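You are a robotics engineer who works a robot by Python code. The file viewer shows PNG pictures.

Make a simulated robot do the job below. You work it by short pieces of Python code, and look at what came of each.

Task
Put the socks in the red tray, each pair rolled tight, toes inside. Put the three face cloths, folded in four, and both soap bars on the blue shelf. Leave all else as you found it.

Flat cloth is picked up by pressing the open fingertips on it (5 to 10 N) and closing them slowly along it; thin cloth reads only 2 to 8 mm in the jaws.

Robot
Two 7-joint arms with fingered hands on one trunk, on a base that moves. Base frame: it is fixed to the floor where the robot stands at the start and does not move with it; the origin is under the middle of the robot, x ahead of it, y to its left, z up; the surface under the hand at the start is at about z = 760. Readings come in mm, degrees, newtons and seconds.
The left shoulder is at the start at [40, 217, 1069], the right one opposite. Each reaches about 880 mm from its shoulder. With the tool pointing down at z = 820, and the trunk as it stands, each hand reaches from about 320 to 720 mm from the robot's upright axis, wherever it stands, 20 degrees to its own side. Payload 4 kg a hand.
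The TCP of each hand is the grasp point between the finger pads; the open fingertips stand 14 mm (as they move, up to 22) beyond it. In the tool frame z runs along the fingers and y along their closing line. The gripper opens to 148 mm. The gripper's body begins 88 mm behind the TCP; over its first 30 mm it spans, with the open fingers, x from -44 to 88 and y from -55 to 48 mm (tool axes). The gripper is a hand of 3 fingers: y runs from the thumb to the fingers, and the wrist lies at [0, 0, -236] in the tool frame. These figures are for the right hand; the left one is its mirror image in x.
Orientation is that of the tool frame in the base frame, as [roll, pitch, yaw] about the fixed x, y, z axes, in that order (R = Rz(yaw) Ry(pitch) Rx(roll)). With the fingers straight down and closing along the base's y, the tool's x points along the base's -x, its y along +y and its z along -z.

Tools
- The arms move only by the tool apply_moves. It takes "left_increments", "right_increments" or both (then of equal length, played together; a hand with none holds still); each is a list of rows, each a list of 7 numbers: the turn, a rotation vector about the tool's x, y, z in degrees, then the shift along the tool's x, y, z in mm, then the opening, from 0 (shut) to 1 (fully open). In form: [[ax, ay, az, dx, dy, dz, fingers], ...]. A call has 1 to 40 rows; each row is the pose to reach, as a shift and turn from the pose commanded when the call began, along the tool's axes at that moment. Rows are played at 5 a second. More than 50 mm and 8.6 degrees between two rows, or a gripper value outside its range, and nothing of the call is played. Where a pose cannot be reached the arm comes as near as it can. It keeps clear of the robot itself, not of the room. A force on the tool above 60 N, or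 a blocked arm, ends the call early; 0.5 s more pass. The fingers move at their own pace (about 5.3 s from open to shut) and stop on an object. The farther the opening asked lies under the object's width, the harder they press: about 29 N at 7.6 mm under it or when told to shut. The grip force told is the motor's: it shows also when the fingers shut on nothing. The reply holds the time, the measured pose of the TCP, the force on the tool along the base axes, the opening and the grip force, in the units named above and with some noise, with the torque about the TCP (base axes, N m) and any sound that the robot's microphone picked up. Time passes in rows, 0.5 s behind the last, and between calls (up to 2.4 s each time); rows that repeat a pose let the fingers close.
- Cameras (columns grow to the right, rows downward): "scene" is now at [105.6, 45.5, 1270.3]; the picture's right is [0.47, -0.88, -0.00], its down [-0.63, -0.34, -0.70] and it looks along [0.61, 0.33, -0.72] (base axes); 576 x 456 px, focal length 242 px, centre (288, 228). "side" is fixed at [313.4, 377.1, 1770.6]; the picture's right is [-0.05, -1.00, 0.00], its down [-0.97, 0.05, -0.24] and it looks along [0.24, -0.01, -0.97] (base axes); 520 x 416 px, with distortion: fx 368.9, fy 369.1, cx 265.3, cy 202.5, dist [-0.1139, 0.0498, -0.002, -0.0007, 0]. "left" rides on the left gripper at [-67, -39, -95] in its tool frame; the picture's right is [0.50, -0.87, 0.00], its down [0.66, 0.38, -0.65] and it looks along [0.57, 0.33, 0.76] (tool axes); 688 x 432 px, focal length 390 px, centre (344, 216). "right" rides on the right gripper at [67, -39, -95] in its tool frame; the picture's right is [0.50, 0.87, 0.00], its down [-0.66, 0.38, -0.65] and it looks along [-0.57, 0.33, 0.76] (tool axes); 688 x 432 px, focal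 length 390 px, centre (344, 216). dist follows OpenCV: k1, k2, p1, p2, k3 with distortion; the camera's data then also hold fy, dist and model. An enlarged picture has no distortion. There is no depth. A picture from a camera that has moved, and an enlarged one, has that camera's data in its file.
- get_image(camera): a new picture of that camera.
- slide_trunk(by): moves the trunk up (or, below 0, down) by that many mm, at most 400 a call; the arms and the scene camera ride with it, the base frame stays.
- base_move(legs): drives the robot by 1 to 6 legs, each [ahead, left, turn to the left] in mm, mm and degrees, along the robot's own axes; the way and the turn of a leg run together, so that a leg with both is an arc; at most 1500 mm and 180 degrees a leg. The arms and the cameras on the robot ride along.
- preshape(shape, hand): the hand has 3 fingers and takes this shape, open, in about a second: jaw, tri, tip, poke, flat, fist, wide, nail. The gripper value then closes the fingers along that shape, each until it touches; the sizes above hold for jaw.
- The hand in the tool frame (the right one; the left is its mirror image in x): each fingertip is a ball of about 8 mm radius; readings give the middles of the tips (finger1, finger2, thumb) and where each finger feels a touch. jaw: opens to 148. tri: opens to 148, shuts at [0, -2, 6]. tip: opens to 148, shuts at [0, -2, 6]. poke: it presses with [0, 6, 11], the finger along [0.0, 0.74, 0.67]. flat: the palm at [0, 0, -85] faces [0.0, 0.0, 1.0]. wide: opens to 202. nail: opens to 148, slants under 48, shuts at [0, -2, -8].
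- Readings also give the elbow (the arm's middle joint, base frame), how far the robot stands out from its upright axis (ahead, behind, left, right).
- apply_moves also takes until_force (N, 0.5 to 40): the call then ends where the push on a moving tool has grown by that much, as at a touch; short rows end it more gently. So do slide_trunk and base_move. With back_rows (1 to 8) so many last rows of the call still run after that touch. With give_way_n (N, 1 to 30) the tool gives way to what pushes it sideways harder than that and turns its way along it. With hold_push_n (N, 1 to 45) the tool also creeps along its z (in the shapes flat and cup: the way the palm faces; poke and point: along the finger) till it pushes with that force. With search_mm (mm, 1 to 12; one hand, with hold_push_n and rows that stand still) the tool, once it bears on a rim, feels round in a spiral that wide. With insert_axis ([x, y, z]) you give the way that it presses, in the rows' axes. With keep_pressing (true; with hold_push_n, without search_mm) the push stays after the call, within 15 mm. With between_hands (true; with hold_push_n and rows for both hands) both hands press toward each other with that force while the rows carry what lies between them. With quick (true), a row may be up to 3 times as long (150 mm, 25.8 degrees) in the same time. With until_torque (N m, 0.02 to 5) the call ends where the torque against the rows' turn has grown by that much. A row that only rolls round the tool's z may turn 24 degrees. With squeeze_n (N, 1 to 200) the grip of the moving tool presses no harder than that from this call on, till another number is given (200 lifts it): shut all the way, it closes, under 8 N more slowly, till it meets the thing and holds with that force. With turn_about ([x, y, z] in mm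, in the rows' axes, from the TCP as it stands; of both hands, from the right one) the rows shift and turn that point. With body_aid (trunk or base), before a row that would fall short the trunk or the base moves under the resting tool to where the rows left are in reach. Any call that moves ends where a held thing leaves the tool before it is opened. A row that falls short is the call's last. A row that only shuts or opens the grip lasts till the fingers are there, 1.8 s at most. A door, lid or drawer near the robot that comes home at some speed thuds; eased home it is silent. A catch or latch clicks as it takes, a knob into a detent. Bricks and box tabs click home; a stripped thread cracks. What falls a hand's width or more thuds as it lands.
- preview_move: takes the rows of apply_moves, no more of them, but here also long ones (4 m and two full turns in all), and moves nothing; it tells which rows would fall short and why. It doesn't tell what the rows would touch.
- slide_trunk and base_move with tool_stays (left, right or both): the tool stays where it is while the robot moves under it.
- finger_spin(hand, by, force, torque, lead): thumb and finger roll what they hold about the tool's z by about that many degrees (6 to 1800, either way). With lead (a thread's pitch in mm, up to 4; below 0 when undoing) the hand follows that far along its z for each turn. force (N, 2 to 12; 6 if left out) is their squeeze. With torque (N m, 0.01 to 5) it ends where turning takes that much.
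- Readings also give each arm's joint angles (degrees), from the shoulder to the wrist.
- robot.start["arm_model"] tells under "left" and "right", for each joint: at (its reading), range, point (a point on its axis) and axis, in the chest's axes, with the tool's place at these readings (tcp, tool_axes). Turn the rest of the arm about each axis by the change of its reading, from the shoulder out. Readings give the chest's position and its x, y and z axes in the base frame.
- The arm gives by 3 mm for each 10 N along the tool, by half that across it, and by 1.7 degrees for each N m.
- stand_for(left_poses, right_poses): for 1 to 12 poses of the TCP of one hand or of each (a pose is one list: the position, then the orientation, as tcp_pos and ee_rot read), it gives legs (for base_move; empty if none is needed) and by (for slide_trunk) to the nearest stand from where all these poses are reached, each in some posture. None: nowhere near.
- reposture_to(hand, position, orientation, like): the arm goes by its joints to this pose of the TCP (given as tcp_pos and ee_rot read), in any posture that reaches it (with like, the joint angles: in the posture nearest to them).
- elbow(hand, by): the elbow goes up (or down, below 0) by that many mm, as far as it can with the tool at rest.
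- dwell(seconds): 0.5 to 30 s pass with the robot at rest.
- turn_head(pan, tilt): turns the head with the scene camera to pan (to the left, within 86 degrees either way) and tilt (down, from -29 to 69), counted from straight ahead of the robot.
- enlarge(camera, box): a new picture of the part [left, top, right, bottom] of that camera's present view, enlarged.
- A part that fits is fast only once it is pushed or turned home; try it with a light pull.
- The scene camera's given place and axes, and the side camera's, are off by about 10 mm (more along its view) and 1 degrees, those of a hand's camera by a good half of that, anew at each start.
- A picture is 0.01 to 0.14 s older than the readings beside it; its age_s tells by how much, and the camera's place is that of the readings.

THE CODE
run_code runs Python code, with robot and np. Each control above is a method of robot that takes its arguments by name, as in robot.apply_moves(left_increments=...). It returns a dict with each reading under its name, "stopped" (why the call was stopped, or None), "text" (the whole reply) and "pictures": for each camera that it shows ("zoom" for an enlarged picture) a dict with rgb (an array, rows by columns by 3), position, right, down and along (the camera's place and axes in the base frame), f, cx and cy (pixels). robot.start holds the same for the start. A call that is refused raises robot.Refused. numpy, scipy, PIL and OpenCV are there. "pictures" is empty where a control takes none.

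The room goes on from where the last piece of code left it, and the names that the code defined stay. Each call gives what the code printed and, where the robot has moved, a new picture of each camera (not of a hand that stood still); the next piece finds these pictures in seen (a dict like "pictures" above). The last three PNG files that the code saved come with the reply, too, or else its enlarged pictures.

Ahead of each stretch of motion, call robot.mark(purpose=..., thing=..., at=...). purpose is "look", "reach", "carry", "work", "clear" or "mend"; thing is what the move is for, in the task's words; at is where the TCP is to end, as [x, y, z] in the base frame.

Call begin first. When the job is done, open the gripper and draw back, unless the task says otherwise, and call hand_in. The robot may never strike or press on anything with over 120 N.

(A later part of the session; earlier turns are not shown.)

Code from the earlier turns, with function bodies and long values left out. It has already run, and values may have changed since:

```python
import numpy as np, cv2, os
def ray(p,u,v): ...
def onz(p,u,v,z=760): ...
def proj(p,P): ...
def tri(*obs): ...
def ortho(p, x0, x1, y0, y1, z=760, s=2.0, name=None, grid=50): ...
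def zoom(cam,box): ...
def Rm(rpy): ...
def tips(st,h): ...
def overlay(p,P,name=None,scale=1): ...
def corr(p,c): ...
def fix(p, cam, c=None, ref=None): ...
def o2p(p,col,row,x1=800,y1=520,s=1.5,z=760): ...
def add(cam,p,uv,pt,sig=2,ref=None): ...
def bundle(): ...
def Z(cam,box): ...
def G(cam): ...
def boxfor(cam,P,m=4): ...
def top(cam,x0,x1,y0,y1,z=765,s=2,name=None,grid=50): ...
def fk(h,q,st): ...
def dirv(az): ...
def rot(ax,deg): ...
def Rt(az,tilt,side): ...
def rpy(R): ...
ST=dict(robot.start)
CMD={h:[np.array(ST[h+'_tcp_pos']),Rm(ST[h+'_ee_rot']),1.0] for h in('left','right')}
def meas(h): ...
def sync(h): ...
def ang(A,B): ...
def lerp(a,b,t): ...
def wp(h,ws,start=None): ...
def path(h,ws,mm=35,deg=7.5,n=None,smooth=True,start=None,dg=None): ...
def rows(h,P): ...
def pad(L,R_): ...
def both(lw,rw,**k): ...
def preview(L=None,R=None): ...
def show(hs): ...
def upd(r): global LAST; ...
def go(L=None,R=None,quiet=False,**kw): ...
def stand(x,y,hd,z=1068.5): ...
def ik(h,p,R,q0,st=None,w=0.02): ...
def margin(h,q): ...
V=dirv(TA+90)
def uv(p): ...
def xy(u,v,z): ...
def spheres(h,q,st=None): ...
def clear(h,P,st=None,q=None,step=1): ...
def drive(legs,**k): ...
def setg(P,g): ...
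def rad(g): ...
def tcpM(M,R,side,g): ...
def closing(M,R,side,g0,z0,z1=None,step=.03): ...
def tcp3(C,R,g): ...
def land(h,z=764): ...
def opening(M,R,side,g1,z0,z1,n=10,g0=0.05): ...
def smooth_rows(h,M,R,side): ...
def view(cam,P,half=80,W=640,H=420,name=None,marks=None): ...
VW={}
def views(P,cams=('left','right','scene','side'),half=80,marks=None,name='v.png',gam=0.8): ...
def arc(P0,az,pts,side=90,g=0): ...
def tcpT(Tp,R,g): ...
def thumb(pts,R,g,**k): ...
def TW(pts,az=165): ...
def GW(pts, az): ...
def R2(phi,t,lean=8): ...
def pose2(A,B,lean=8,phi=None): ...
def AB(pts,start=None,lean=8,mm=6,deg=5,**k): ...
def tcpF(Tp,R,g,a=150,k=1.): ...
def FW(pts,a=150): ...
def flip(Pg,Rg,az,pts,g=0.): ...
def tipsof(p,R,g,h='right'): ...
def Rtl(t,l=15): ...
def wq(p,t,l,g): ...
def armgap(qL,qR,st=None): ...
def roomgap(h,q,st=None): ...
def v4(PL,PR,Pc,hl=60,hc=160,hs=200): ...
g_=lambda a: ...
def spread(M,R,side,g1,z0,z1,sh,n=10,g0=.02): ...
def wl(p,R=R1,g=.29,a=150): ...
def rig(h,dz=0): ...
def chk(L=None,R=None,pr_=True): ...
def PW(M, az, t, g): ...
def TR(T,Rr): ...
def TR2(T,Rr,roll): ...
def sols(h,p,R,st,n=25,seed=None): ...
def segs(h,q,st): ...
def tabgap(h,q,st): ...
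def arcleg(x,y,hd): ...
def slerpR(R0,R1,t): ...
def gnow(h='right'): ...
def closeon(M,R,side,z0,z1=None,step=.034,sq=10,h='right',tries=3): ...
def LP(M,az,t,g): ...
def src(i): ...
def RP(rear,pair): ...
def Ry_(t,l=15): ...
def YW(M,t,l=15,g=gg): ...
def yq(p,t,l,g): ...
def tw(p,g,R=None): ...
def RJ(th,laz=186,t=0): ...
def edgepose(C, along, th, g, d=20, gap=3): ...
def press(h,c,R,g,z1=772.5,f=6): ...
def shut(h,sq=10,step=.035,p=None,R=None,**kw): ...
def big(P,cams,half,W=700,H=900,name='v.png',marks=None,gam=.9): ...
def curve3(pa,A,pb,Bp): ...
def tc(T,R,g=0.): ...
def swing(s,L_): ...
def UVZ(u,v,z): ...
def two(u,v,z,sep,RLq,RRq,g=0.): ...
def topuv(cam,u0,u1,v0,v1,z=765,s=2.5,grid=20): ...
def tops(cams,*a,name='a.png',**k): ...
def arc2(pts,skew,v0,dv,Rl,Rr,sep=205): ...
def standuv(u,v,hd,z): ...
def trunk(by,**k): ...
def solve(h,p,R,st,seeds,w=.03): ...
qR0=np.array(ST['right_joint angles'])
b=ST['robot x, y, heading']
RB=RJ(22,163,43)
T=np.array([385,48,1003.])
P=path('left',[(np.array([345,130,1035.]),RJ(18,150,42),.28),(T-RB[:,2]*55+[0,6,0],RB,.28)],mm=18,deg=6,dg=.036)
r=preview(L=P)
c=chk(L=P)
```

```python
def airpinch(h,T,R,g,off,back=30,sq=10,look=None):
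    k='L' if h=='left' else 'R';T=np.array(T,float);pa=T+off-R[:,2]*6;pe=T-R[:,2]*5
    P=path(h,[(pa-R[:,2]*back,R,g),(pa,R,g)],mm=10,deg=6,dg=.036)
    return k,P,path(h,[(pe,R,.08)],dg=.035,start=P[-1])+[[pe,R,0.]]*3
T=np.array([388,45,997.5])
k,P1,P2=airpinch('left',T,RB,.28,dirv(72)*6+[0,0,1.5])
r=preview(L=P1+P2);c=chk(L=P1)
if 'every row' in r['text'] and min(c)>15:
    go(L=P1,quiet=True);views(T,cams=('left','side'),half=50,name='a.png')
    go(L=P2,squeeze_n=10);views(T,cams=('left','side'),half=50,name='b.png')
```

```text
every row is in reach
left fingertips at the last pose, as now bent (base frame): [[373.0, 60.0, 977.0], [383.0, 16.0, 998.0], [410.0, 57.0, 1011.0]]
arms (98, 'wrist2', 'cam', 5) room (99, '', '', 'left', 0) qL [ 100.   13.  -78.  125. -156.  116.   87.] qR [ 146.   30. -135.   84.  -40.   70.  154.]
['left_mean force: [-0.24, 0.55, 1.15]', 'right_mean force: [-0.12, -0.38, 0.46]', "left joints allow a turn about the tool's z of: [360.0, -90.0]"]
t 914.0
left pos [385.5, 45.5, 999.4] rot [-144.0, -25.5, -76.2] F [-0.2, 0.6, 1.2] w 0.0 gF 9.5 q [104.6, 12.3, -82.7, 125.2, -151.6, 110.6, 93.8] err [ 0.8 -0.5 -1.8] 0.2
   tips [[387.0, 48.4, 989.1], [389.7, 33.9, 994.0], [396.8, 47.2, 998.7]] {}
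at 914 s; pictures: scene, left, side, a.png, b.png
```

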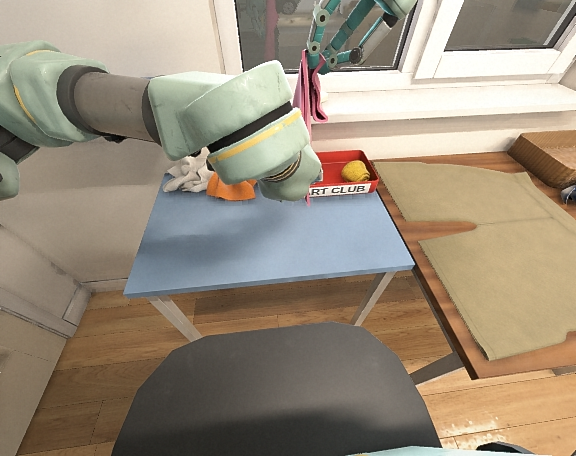

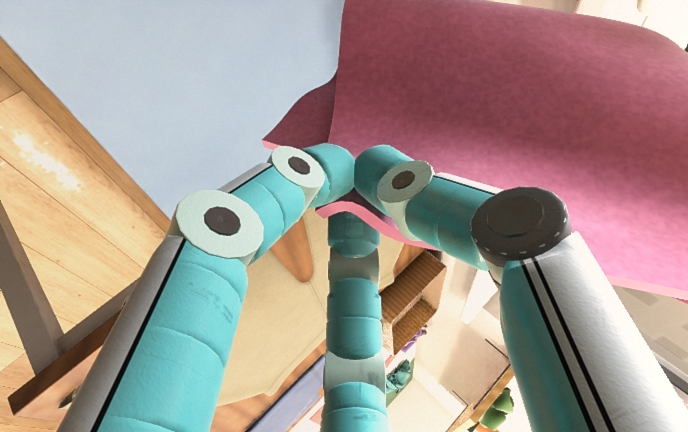

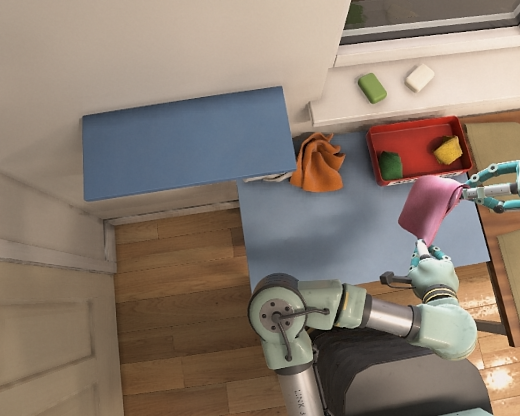

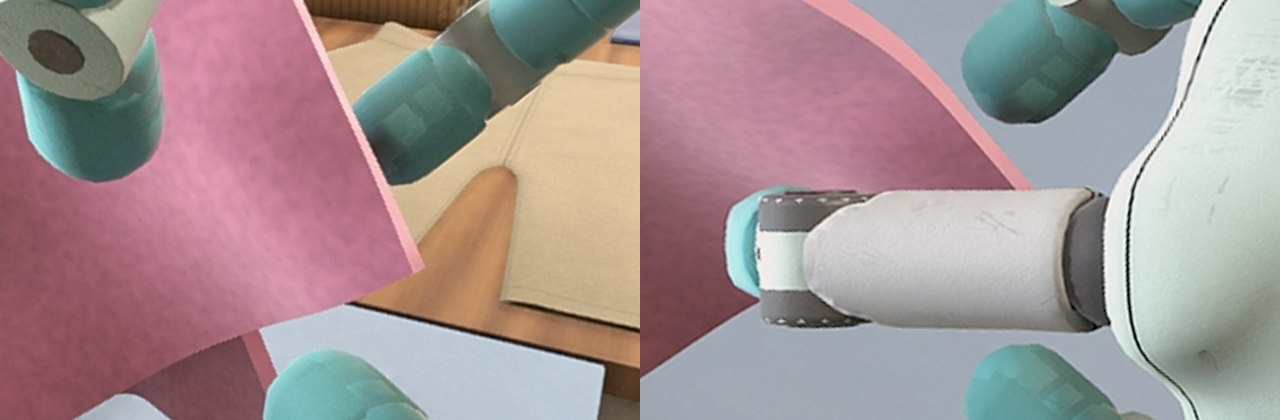

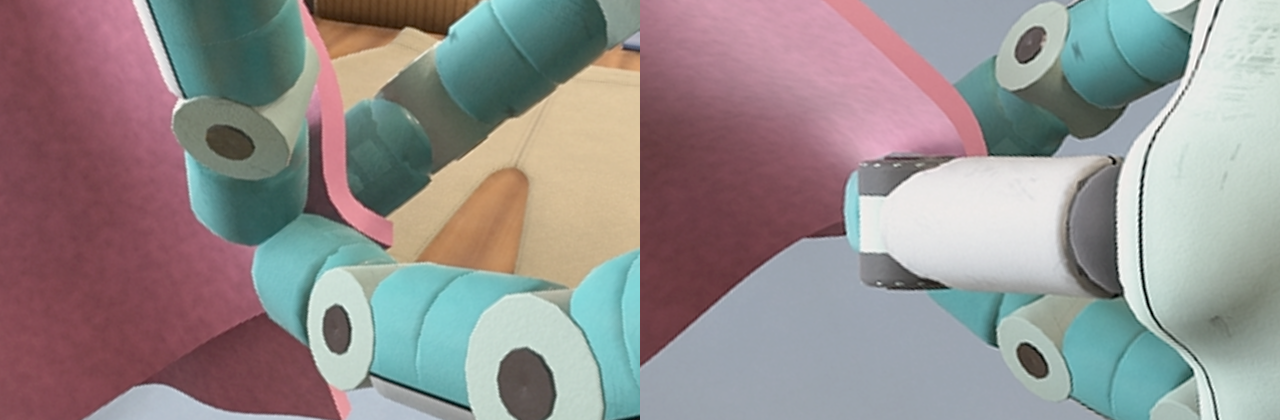

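```python
pl=CMD['left'][0].copy();Rl=CMD['left'][1].copy();pr=CMD['right'][0].copy();Rr=CMD['right'][1].copy()
PR=path('right',[(pr,Rr,.12),(pr+[0,-6,5],Rr,.3)],dg=.045,smooth=False)
PL=[[pl,Rl,0.]]*len(PR)
rw=[(pr+[-5,-90,0],RJ(-110,257,38),.3),(np.array([440,-180,1060.]),RJ(-50,260,42),.3),(np.array([440,-170,960.]),RJ(6,262,48),.3)]
lw=[tc([410,80,1060],RJ(20,145,38)),tc([450,110,1150],RJ(15,115,30))]
PR+=path('right',rw,start=PR[-1],deg=8.2);PL+=path('left',lw,n=len(PR)-len(PL)-4,deg=8)
print(len(PL),len(PR));r=preview(L=PL,R=PR);c=chk(L=PL,R=PR)
if 'every row' in r['text'] and min(c)>20: go(L=PL,R=PR)
big([450,100,980],('scene','right'),170)
```

```text
21 25
every row is in reach
left fingertips at the last pose, as now bent (base frame): [[445.0, 113.0, 1142.0], [448.0, 98.0, 1149.0], [458.0, 110.0, 1146.0]]
right fingertips at the last pose, as now bent (base frame): [[438.0, -171.0, 944.0], [436.0, -161.0, 958.0], [446.0, -165.0, 955.0]]
arms (91, 'wrist2', 'cam', 0) room (99, '', '', 'left', 0) qL [ 111.   19.  -67.   77. -109.  112.   39.] qR [ 119.   69. -120.   98.  -57.   69.   -6.]
["left joints allow a turn about the tool's z of: [210.0, -160.0]", "right joints allow a turn about the tool's z of: [190.0, -170.0]"]
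t 921.1
left pos [449.3, 111.2, 1152.7] rot [-174.1, -29.3, -76.6] F [-1.1, 1.2, 0.2] w 0.0 gF 9.7 q [111.4, 19.2, -68.2, 77.6, -108.5, 111.5, 40.0] err [ 0.3 -0.8 -1.2] 0.3
   tips [[446.7, 111.7, 1141.5], [448.3, 98.3, 1148.8], [458.6, 109.9, 1148.1]] {}
right pos [439.0, -170.8, 958.8] rot [-164.7, 46.0, -77.7] F [-0.1, -0.1, 1.8] w 42.9 gF 0.1 q [115.7, 70.4, -114.3, 99.2, -60.9, 70.0, -4.1] err [-1.  -0.8 -1.2] 0.4
   tips [[428.2, -184.9, 933.5], [420.9, -148.8, 971.0], [468.7, -165.8, 961.4]] {}
at 923 s; pictures: scene, right, left, side, v.png
```

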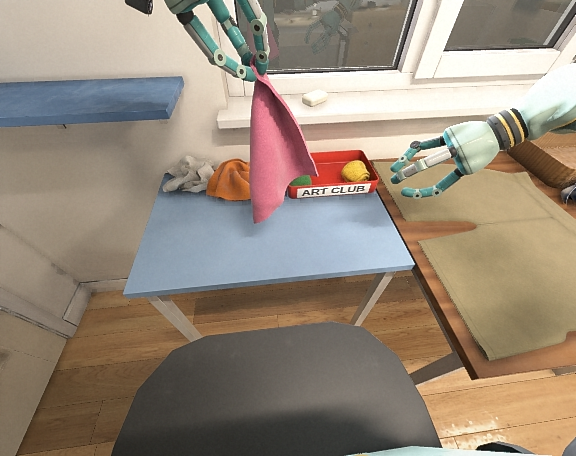

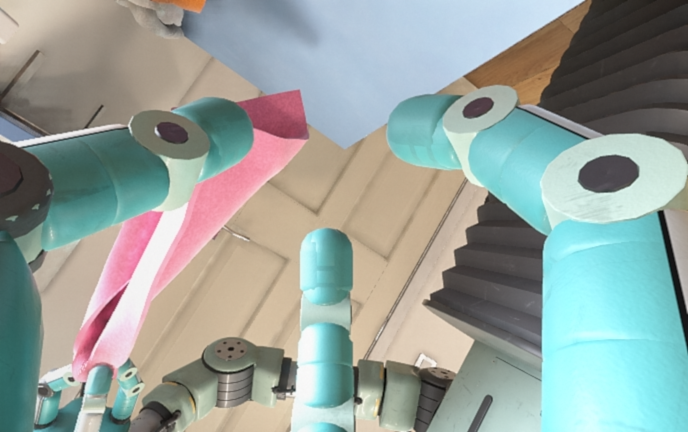

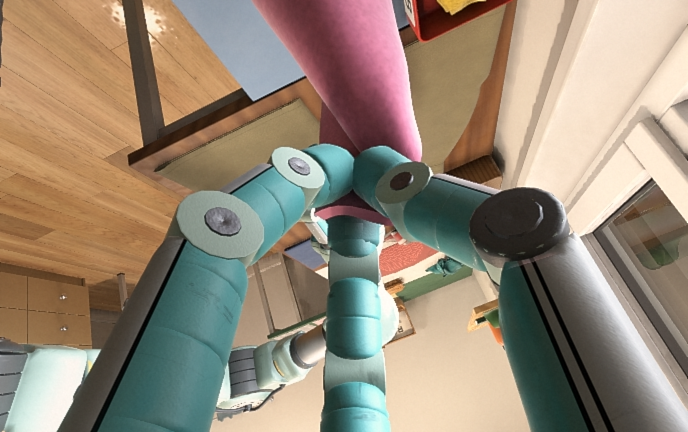

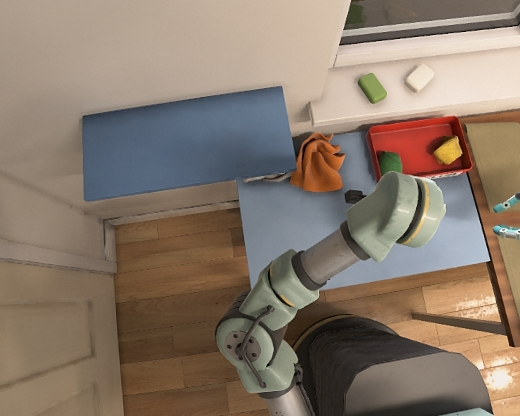

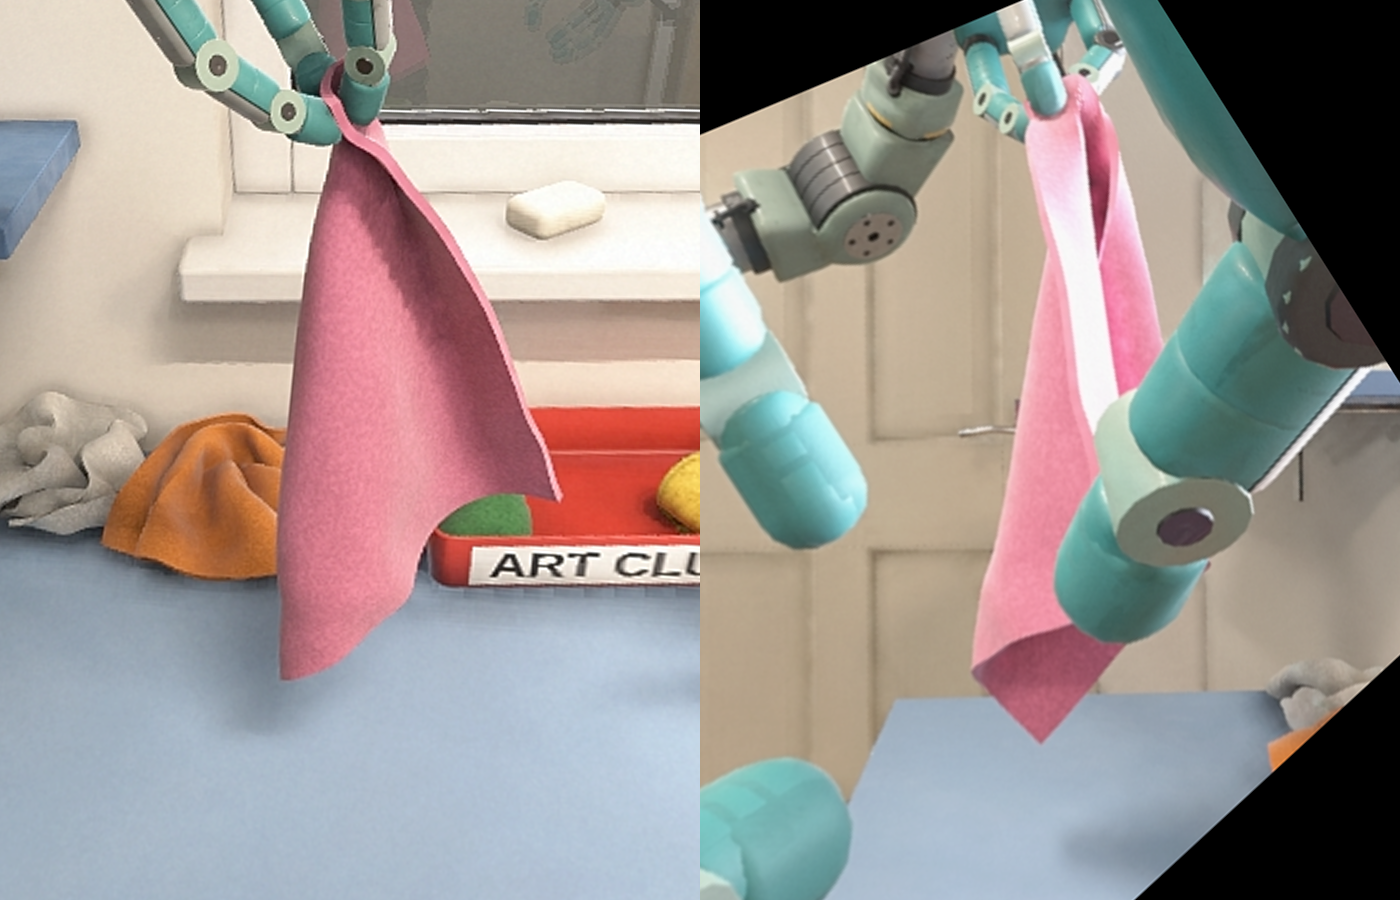

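```python
o,d=ray(VW['scene'],560,497);print([(o+d*(x_-o[0])/d[0]).round() for x_ in(440,455,470)])
RX=RJ(122,266,55)
P=path('right',[(np.array([450,-130,975.]),RJ(66,264,52),.3),(np.array([455,-55,985.]),RX,.28)],mm=16,deg=8,dg=.036)
r=preview(R=P);c=chk(R=P)
if 'every row' in r['text'] and min(c)>20:
    robot.mark(purpose='reach',thing='pink face cloth, second corner',at=[455,15,950])
    go(R=P)
views([455,15,950],cams=('right','scene','side','left'),half=70)
```

```text
[array([440.,  -2., 966.]), array([455.,  -4., 955.]), array([470.,  -7., 943.])]
every row is in reach
right fingertips at the last pose, as now bent (base frame): [[485.0, -51.0, 983.0], [442.0, -65.0, 958.0], [438.0, -35.0, 1000.0]]
arms (219, 'palm', 'cam', 14) room (99, '', '', 'right', 0) qL [ 111.   19.  -68.   78. -108.  112.   40.] qR [ 101.   59.  -95.   99.  -60.   62. -106.]
["right joints allow a turn about the tool's z of: [310.0, -70.0]"]
t 926.6
right pos [454.8, -55.3, 984.4] rot [-130.7, -28.9, 18.5] F [-0.1, -0.2, 2.1] w 41.5 gF 0.1 q [101.0, 59.8, -96.0, 100.2, -59.4, 61.4, -106.0] err [-0.2 -0.3 -0.6] 0.2
   tips [[484.0, -50.8, 982.5], [442.6, -64.1, 960.2], [439.1, -35.7, 999.9]] {}
at 927 s; pictures: scene, right, side, v.png
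```

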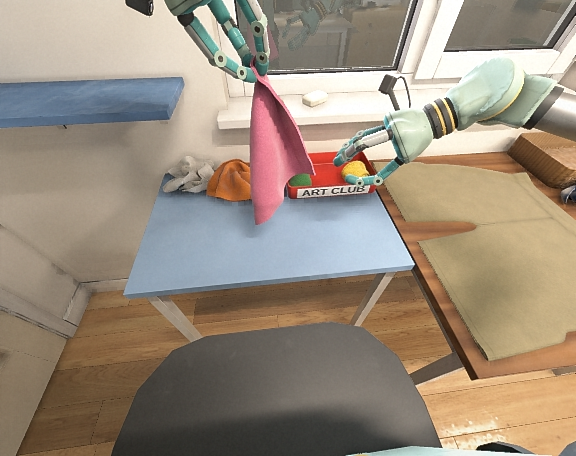

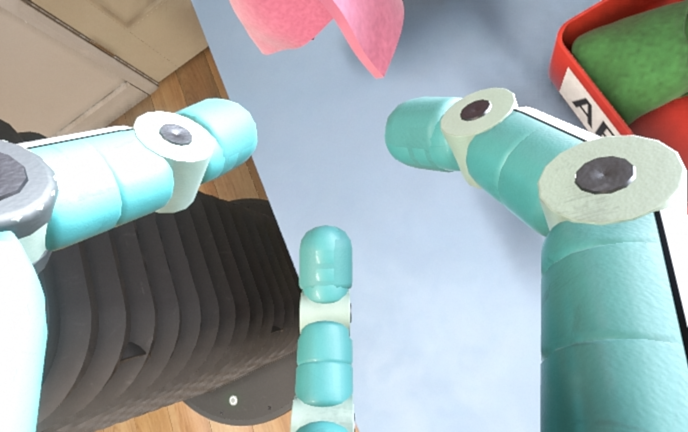

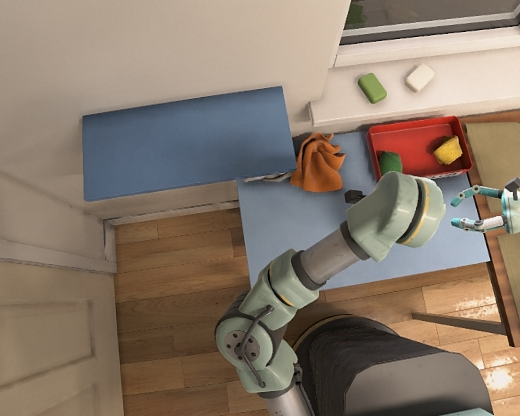

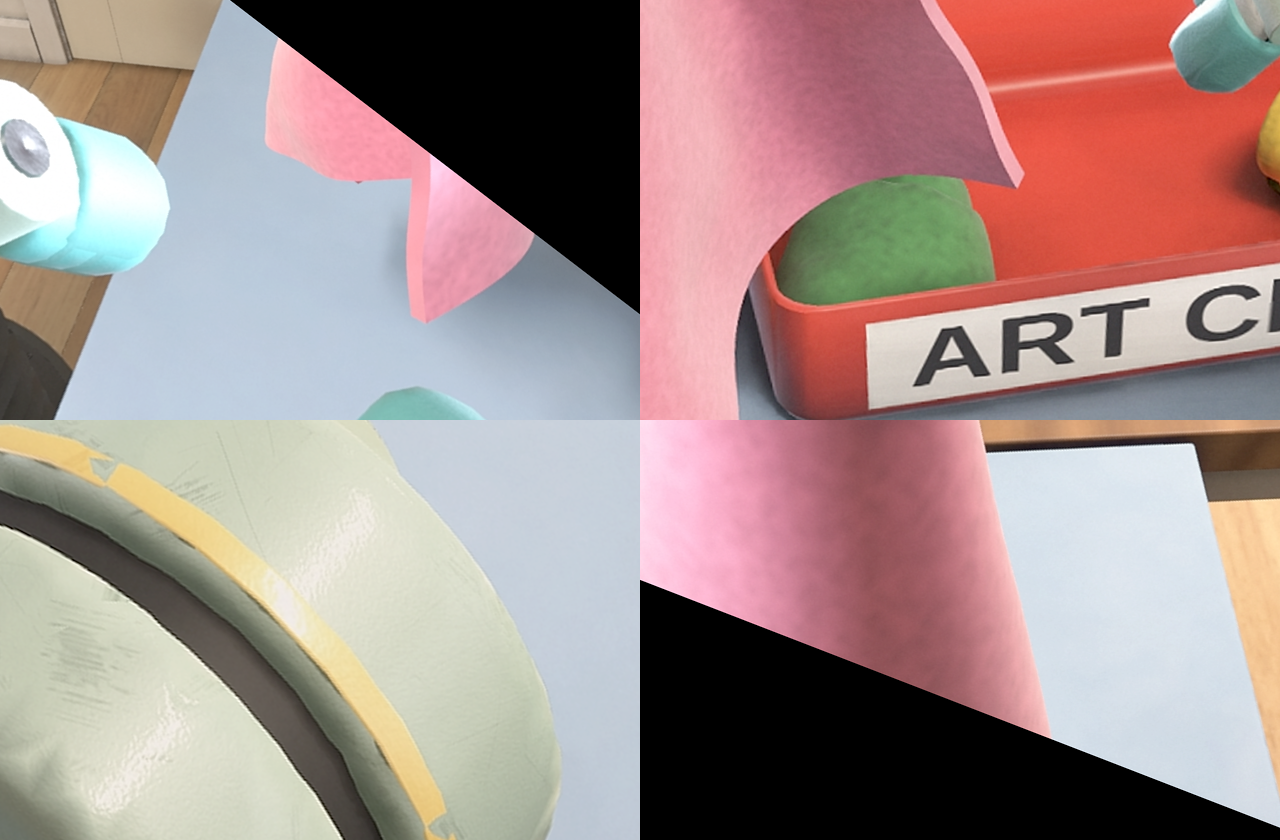

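```python
Xc,e=tri((VW['scene'],380,181),(VW['right'],420,320));print(Xc,e)
for o in curve3(VW['right'],[(414,260),(418,200),(421,160)],VW['scene'],[(380,181),(345,115),(320,55),(285,0)]):print('up',o)
for o in curve3(VW['right'],[(460,302),(500,275),(530,243)],VW['scene'],[(380,181),(330,180),(270,174),(220,178),(170,200),(130,240)]):print('low',o)
```

```text
[ 4.804e+02 -9.000e-01  9.383e+02] [1.4, 1.4]
up (array([477.7,   4.4, 953.3]), [0.0, 0.0])
up (array([476.5,   9.1, 966.4]), [0.1, 0.1])
up (array([475.7,  11.8, 974.6]), [0.0, 0.0])
low (array([488.6,  11.2, 932.8]), [0.1, 0.1])
low (array([496.6,  24.1, 929.1]), [0.0, 0.0])
low (array([503.4,  44.2, 919. ]), [0.0, 0.0])
at 927 s; pictures: none, as the robot has not moved
```

```python
RX=RJ(104,252,56);T=np.array([485.5,14.5,947.5]);nn=np.array([-.843,.445,-.276])
k,P1,P2=airpinch('right',T,RX,.28,nn*6,back=45)
r=preview(R=P1+P2);c=chk(R=P1);print(tipsof(*P1[-1]).round())
if 'every row' in r['text'] and min(c)>15:
    go(R=P1,quiet=True);views(T,cams=('right','scene'),half=50,name='a.png')
    go(R=P2,squeeze_n=10);views(T,cams=('right','scene'),half=50,name='b.png')
```

```text
every row is in reach
right fingertips at the last pose, as now bent (base frame): [[514.0, 6.0, 946.0], [468.0, 6.0, 925.0], [475.0, 33.0, 966.0]]
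arms (201, 'palm', 'cam', 8) room (99, '', '', 'right', 0) qL [ 111.   19.  -68.   78. -108.  111.   40.] qR [ 102.   52. -105.  108.  -73.   34.  -65.]
[[508.   9. 947.]
 [463.   8. 925.]
 [470.  35. 966.]]
['left_mean force: [-0.43, 0.69, -0.14]', 'right_mean force: [-0.76, -0.13, 1.69]', "right joints allow a turn about the tool's z of: [300.0, -100.0]"]
t 934.1
right pos [484.1, 10.3, 949.2] rot [-128.4, -26.2, 1.1] F [-0.4, -0.1, 1.5] w 16.5 gF 10.4 q [101.1, 53.2, -103.1, 107.8, -73.5, 34.8, -66.0] err [-0.1 -0.3 -1.1] 0.2
   tips [[495.1, 9.3, 948.4], [479.3, 10.3, 941.4], [480.2, 19.4, 955.8]] {}
at 935 s; pictures: scene, right, side, a.png, b.png
```

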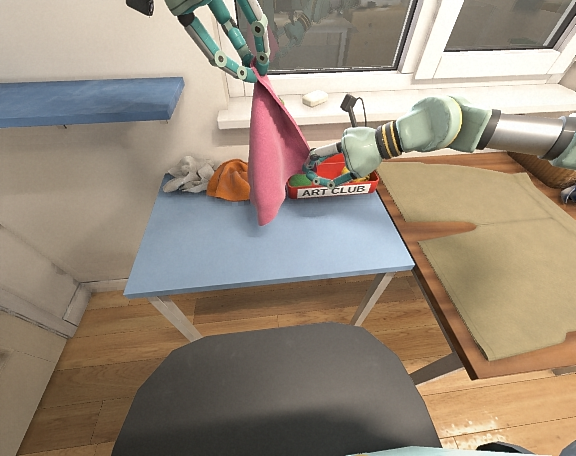

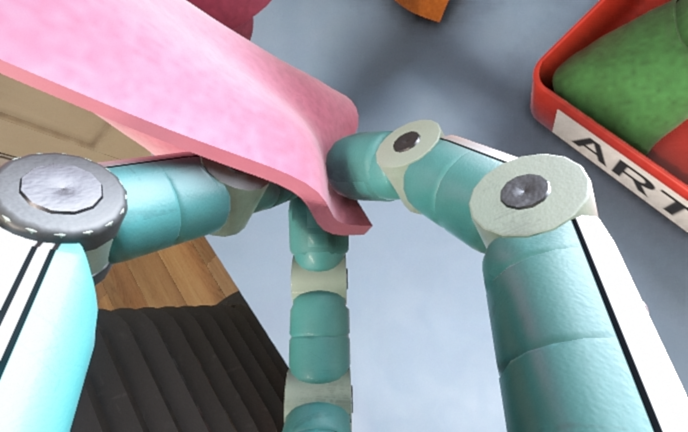

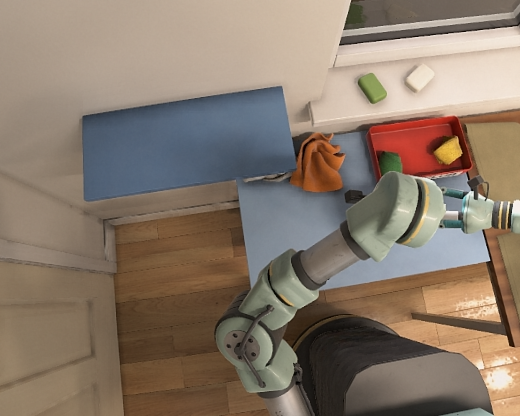

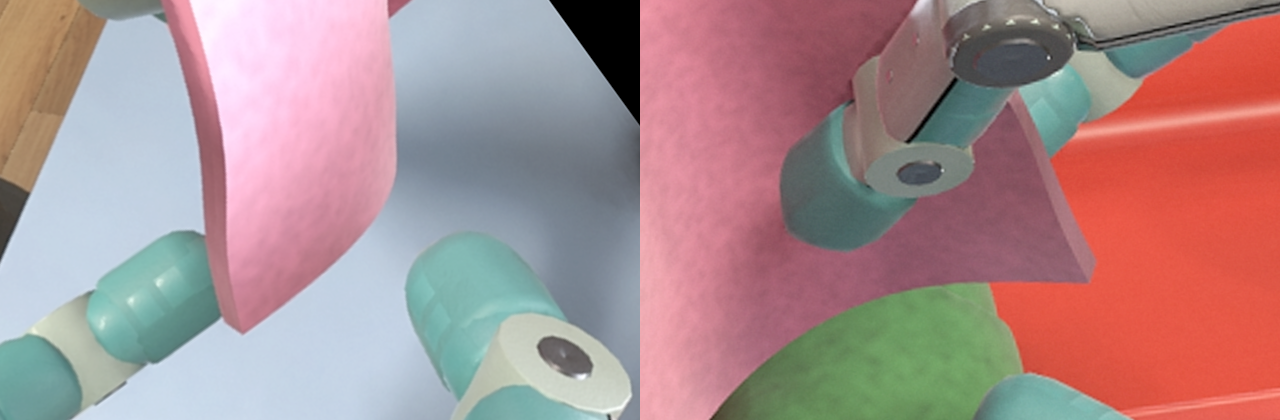

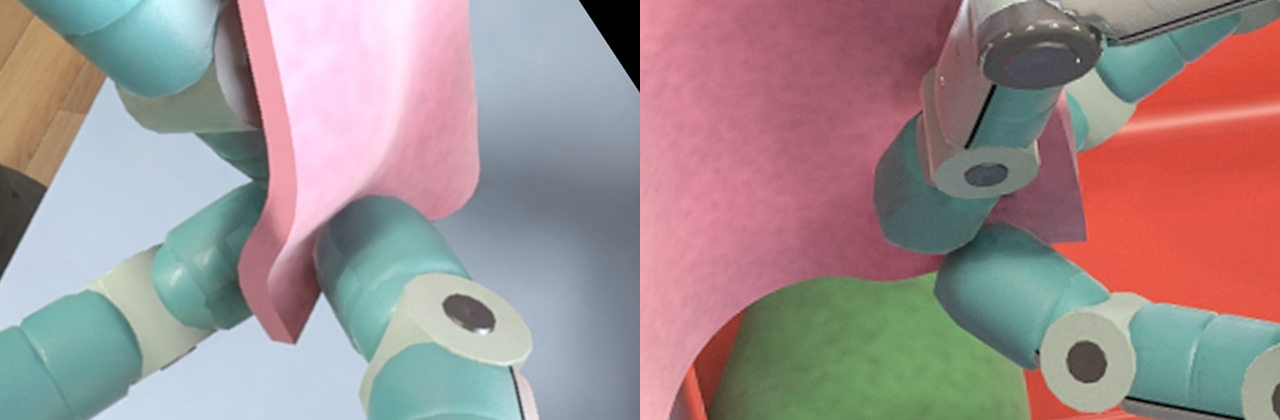

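```python
def swingto(ML,RLe,RRe,sep1,n=18):
    TL0=tips(ST,'left').mean(0);TR0=tips(ST,'right').mean(0);L0=np.linalg.norm(TL0-TR0)
    M0=(TL0+TR0)/2;d0=(TL0-TR0)/L0;PL=[];PR=[];Ra,Rb=CMD['left'][1],CMD['right'][1]
    oL=CMD['left'][0]-tc(TL0,Ra)[0];oR=CMD['right'][0]-tc(TR0,Rb)[0]
    for k in range(1,n+1):
        s=k/n;s2=s*s*(3-2*s)*.5+s*.5
        d=d0*(1-s2)+V*s2;d/=np.linalg.norm(d);M=M0+(ML-M0)*s2;L_=L0+(sep1-L0)*s-3*np.sin(np.pi*s)
        a=list(tc(M+d*L_/2,slerpR(Ra,RLe,s)));b=list(tc(M-d*L_/2,slerpR(Rb,RRe,s)))
        a[0]=a[0]+oL*(1-s);b[0]=b[0]+oR*(1-s);PL.append(a);PR.append(b)
    print('sep',round(L0,1));return dict(L=PL,R=PR)
RL1=RJ(68,130,25);RR1=RJ(130,243,25);vC=20
B=swingto(UVZ(385,vC,1012),RL1,RR1,219,n=14)
r=preview(**B);c=chk(**B)
if 'every row' in r['text'] and min(c)>20:
    robot.mark(purpose='work',thing='pink face cloth',at=B['R'][-1][0].round().tolist())
    go(**B)
big(UVZ(385,vC,880),('scene',),190,W=900,H=800,name='a.png')
```

```text
sep 221.2
every row is in reach
left fingertips at the last pose, as now bent (base frame): [[363.0, 167.0, 1005.0], [376.0, 161.0, 1011.0], [373.0, 176.0, 1007.0]]
right fingertips at the last pose, as now bent (base frame): [[402.0, -47.0, 1015.0], [388.0, -55.0, 1009.0], [385.0, -40.0, 1014.0]]
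arms (151, 'palm', 'cam', 13) room (99, '', '', 'left', 0) qL [  94.   34.  -63.  117. -122.  113.  109.] qR [ 130.   49. -112.  117.  -86.   73.  -81.]
["left joints allow a turn about the tool's z of: [290.0, -90.0]", "right joints allow a turn about the tool's z of: [260.0, -90.0]"]
t 938.7
left pos [368.2, 172.0, 1014.5] rot [167.8, -21.9, -19.9] F [-0.2, -0.3, 0.2] w 0.0 gF 10.0 q [95.2, 33.6, -63.7, 116.8, -121.7, 112.4, 110.1] err [ 0.7  0.2 -1.6] 0.3
   tips [[363.5, 168.8, 1005.0], [375.5, 161.3, 1011.2], [372.9, 177.1, 1007.8]] {}
right pos [391.0, -48.0, 1015.0] rot [-169.5, -22.8, 37.7] F [0.4, 0.3, 0.3] w 13.3 gF 9.8 q [131.2, 49.3, -112.5, 117.8, -85.7, 73.4, -81.1] err [-0.6  1.1 -1.1] 0.2
   tips [[401.8, -45.2, 1013.8], [387.2, -52.6, 1009.1], [383.6, -38.8, 1014.5]] {}
at 940 s; pictures: scene, right, left, side, a.png
```

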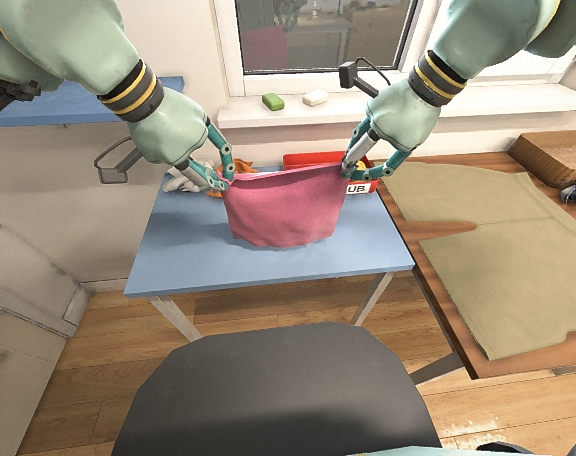

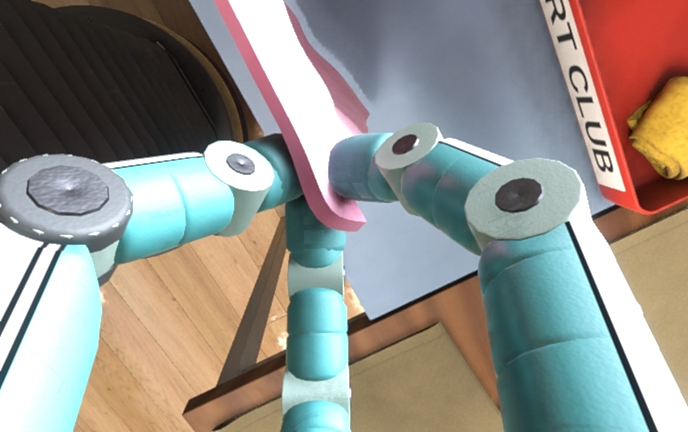

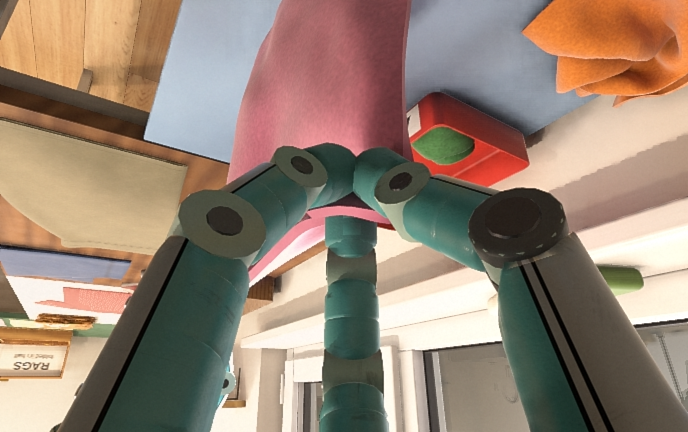

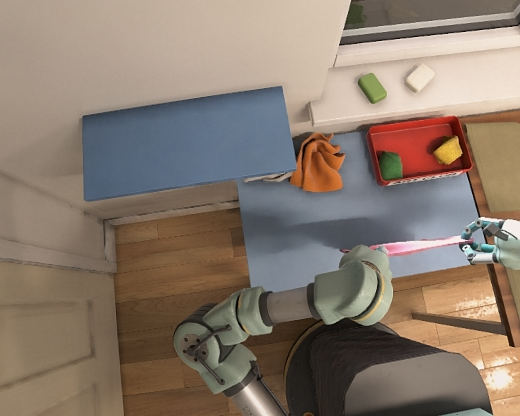

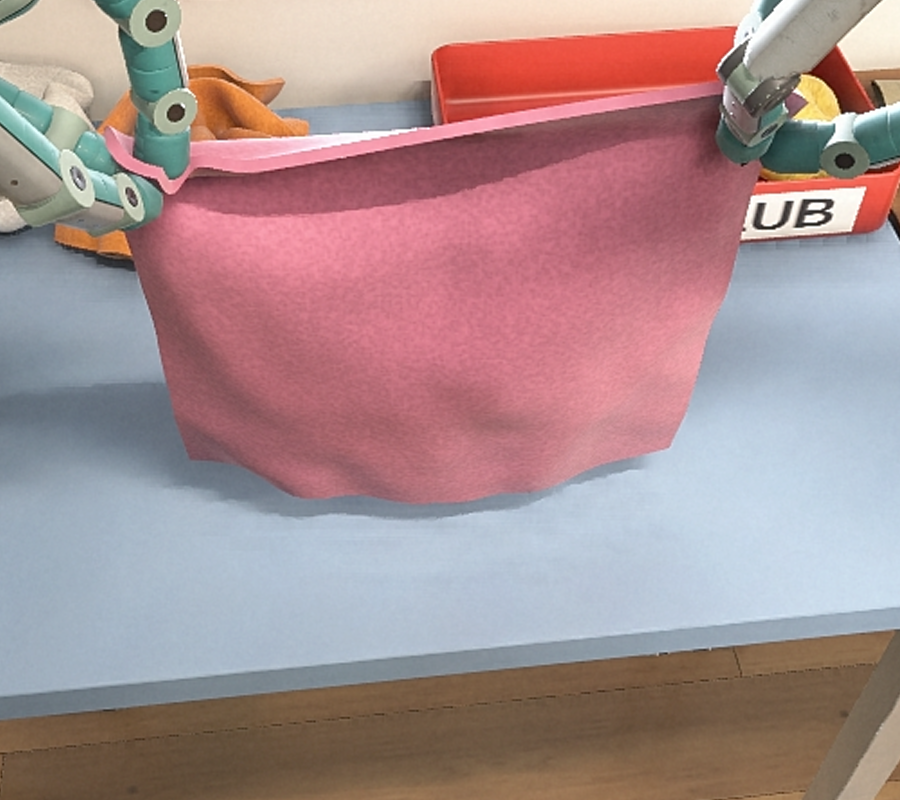

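```python
ws=[two(430,vC,988,221,RL1,RR1),two(482,vC,938,221,RL1,RR1),two(522,vC,878,221,RL1,RR1)]
B=both([w[0] for w in ws],[w[1] for w in ws],mm=14,deg=6)
r=preview(**B);c=chk(**B)
if 'every row' in r['text'] and min(c)>25:
    robot.mark(purpose='work',thing='pink face cloth, first fold',at=B['R'][-1][0].round().tolist())
    go(**B)
tops(('scene','side'),340,580,-130,170)
```

```text
every row is in reach
left fingertips at the last pose, as now bent (base frame): [[499.0, 184.0, 871.0], [511.0, 176.0, 877.0], [509.0, 191.0, 873.0]]
right fingertips at the last pose, as now bent (base frame): [[539.0, -34.0, 880.0], [524.0, -41.0, 875.0], [521.0, -27.0, 880.0]]
arms (152, 'palm', 'cam', 0) room (64, 'wrist2', 'shelf', 'left', 13) qL [  81.   29.  -71.   90. -128.   95.   93.] qR [ 109.   38. -115.   91.  -87.   61.  -95.]
["left joints allow a turn about the tool's z of: [270.0, -100.0]", "right joints allow a turn about the tool's z of: [280.0, -70.0]"]
t 944.1
left pos [503.8, 187.2, 880.7] rot [167.7, -21.8, -19.6] F [0.0, -0.9, 0.8] w 0.0 gF 10.4 q [81.8, 28.8, -71.3, 91.7, -128.2, 95.7, 93.7] err [ 0.2 -0.4 -1.4] 0.1
   tips [[499.1, 184.0, 871.2], [511.1, 176.6, 877.4], [508.5, 192.3, 874.0]] {}
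right pos [527.9, -36.1, 880.6] rot [-169.4, -22.8, 37.7] F [-0.1, 1.5, 1.4] w 13.3 gF 10.1 q [108.9, 39.2, -115.2, 92.2, -87.3, 60.9, -94.3] err [ 0.  -0.8 -1.5] 0.3
   tips [[538.7, -33.3, 879.4], [524.1, -40.7, 874.7], [521.8, -26.0, 878.8]] {}
at 944 s; pictures: scene, right, left, side, a.png
```

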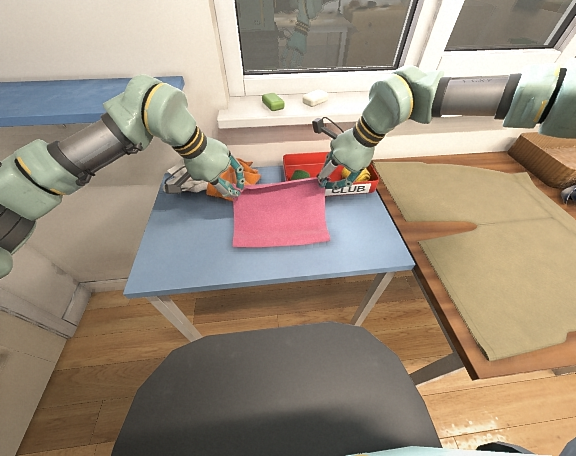

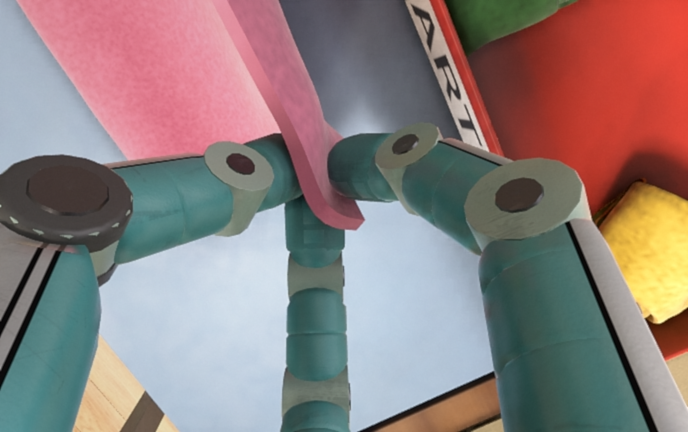

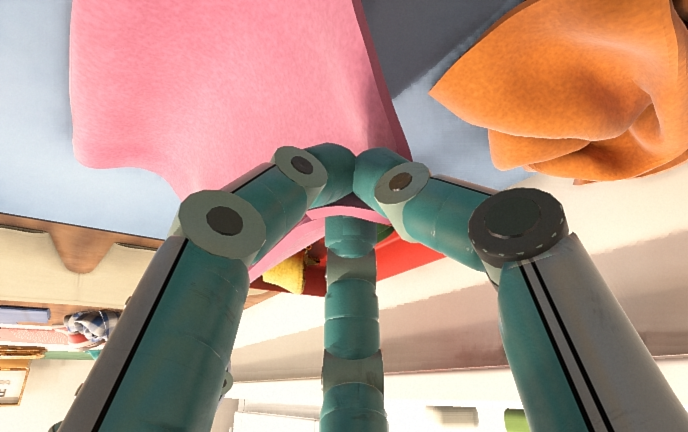

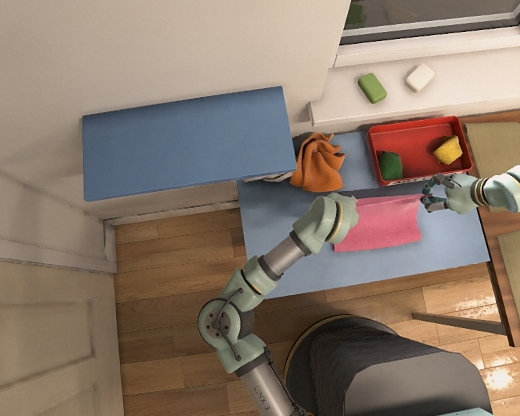

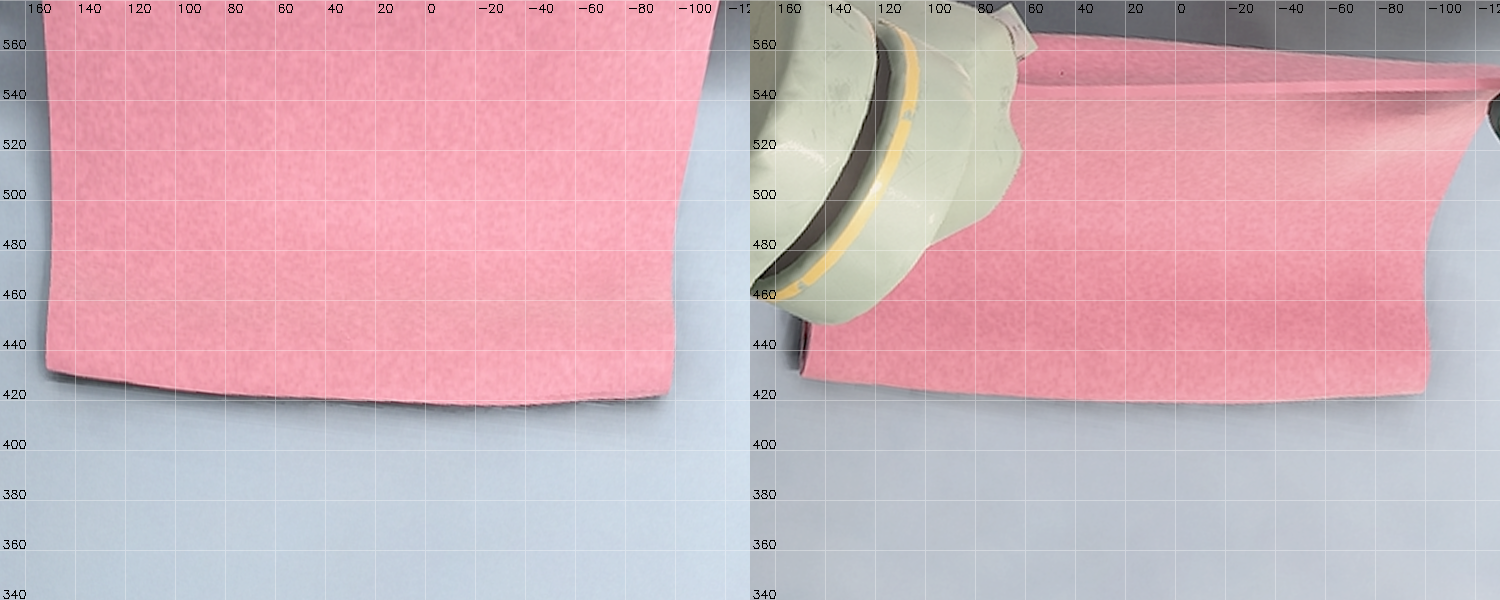

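```python
pts=[(455,985),(370,1015),(305,1005),(300,955),(400,940),(480,915),(520,880)]
ws=[two(u,vC,z,221,RL1,RR1) for u,z in pts]
B=both([w[0] for w in ws],[w[1] for w in ws],mm=17,deg=6)
print(len(B['L']));r=preview(**B);c=chk(**B)
if 'every row' in r['text'] and min(c)>25:
    robot.mark(purpose='mend',thing='pink face cloth, first fold',at=B['R'][-1][0].round().tolist())
    go(**B)
tops(('scene','side'),320,560,-130,170)
```

```text
33
every row is in reach
left fingertips at the last pose, as now bent (base frame): [[497.0, 184.0, 873.0], [509.0, 176.0, 879.0], [507.0, 191.0, 875.0]]
right fingertips at the last pose, as now bent (base frame): [[537.0, -34.0, 882.0], [522.0, -41.0, 877.0], [519.0, -27.0, 881.0]]
arms (153, 'palm', 'cam', 0) room (66, 'wrist2', 'shelf', 'left', 32) qL [  82.   29.  -71.   91. -128.   96.   93.] qR [ 109.   39. -115.   92.  -87.   61.  -94.]
["left joints allow a turn about the tool's z of: [270.0, -100.0]", "right joints allow a turn about the tool's z of: [280.0, -70.0]"]
t 951.2
left pos [501.6, 187.2, 882.5] rot [167.8, -21.8, -19.6] F [0.1, -1.2, 1.4] w 0.0 gF 9.6 q [81.4, 28.9, -70.4, 92.3, -129.0, 96.7, 93.6] err [-0.  -0.2 -1.6] 0.2
   tips [[497.4, 183.8, 874.0], [508.9, 176.6, 879.2], [506.3, 192.3, 875.8]] {}
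right pos [525.4, -36.0, 882.8] rot [-169.4, -22.8, 37.7] F [-0.8, 1.5, 0.2] w 13.3 gF 10.1 q [109.4, 39.4, -115.5, 92.8, -87.1, 60.8, -93.9] err [-0.5 -0.5 -1.3] 0.3
   tips [[536.2, -33.2, 881.6], [521.6, -40.6, 876.9], [519.3, -25.9, 881.0]] {}
at 951 s; pictures: scene, side, a.png
```

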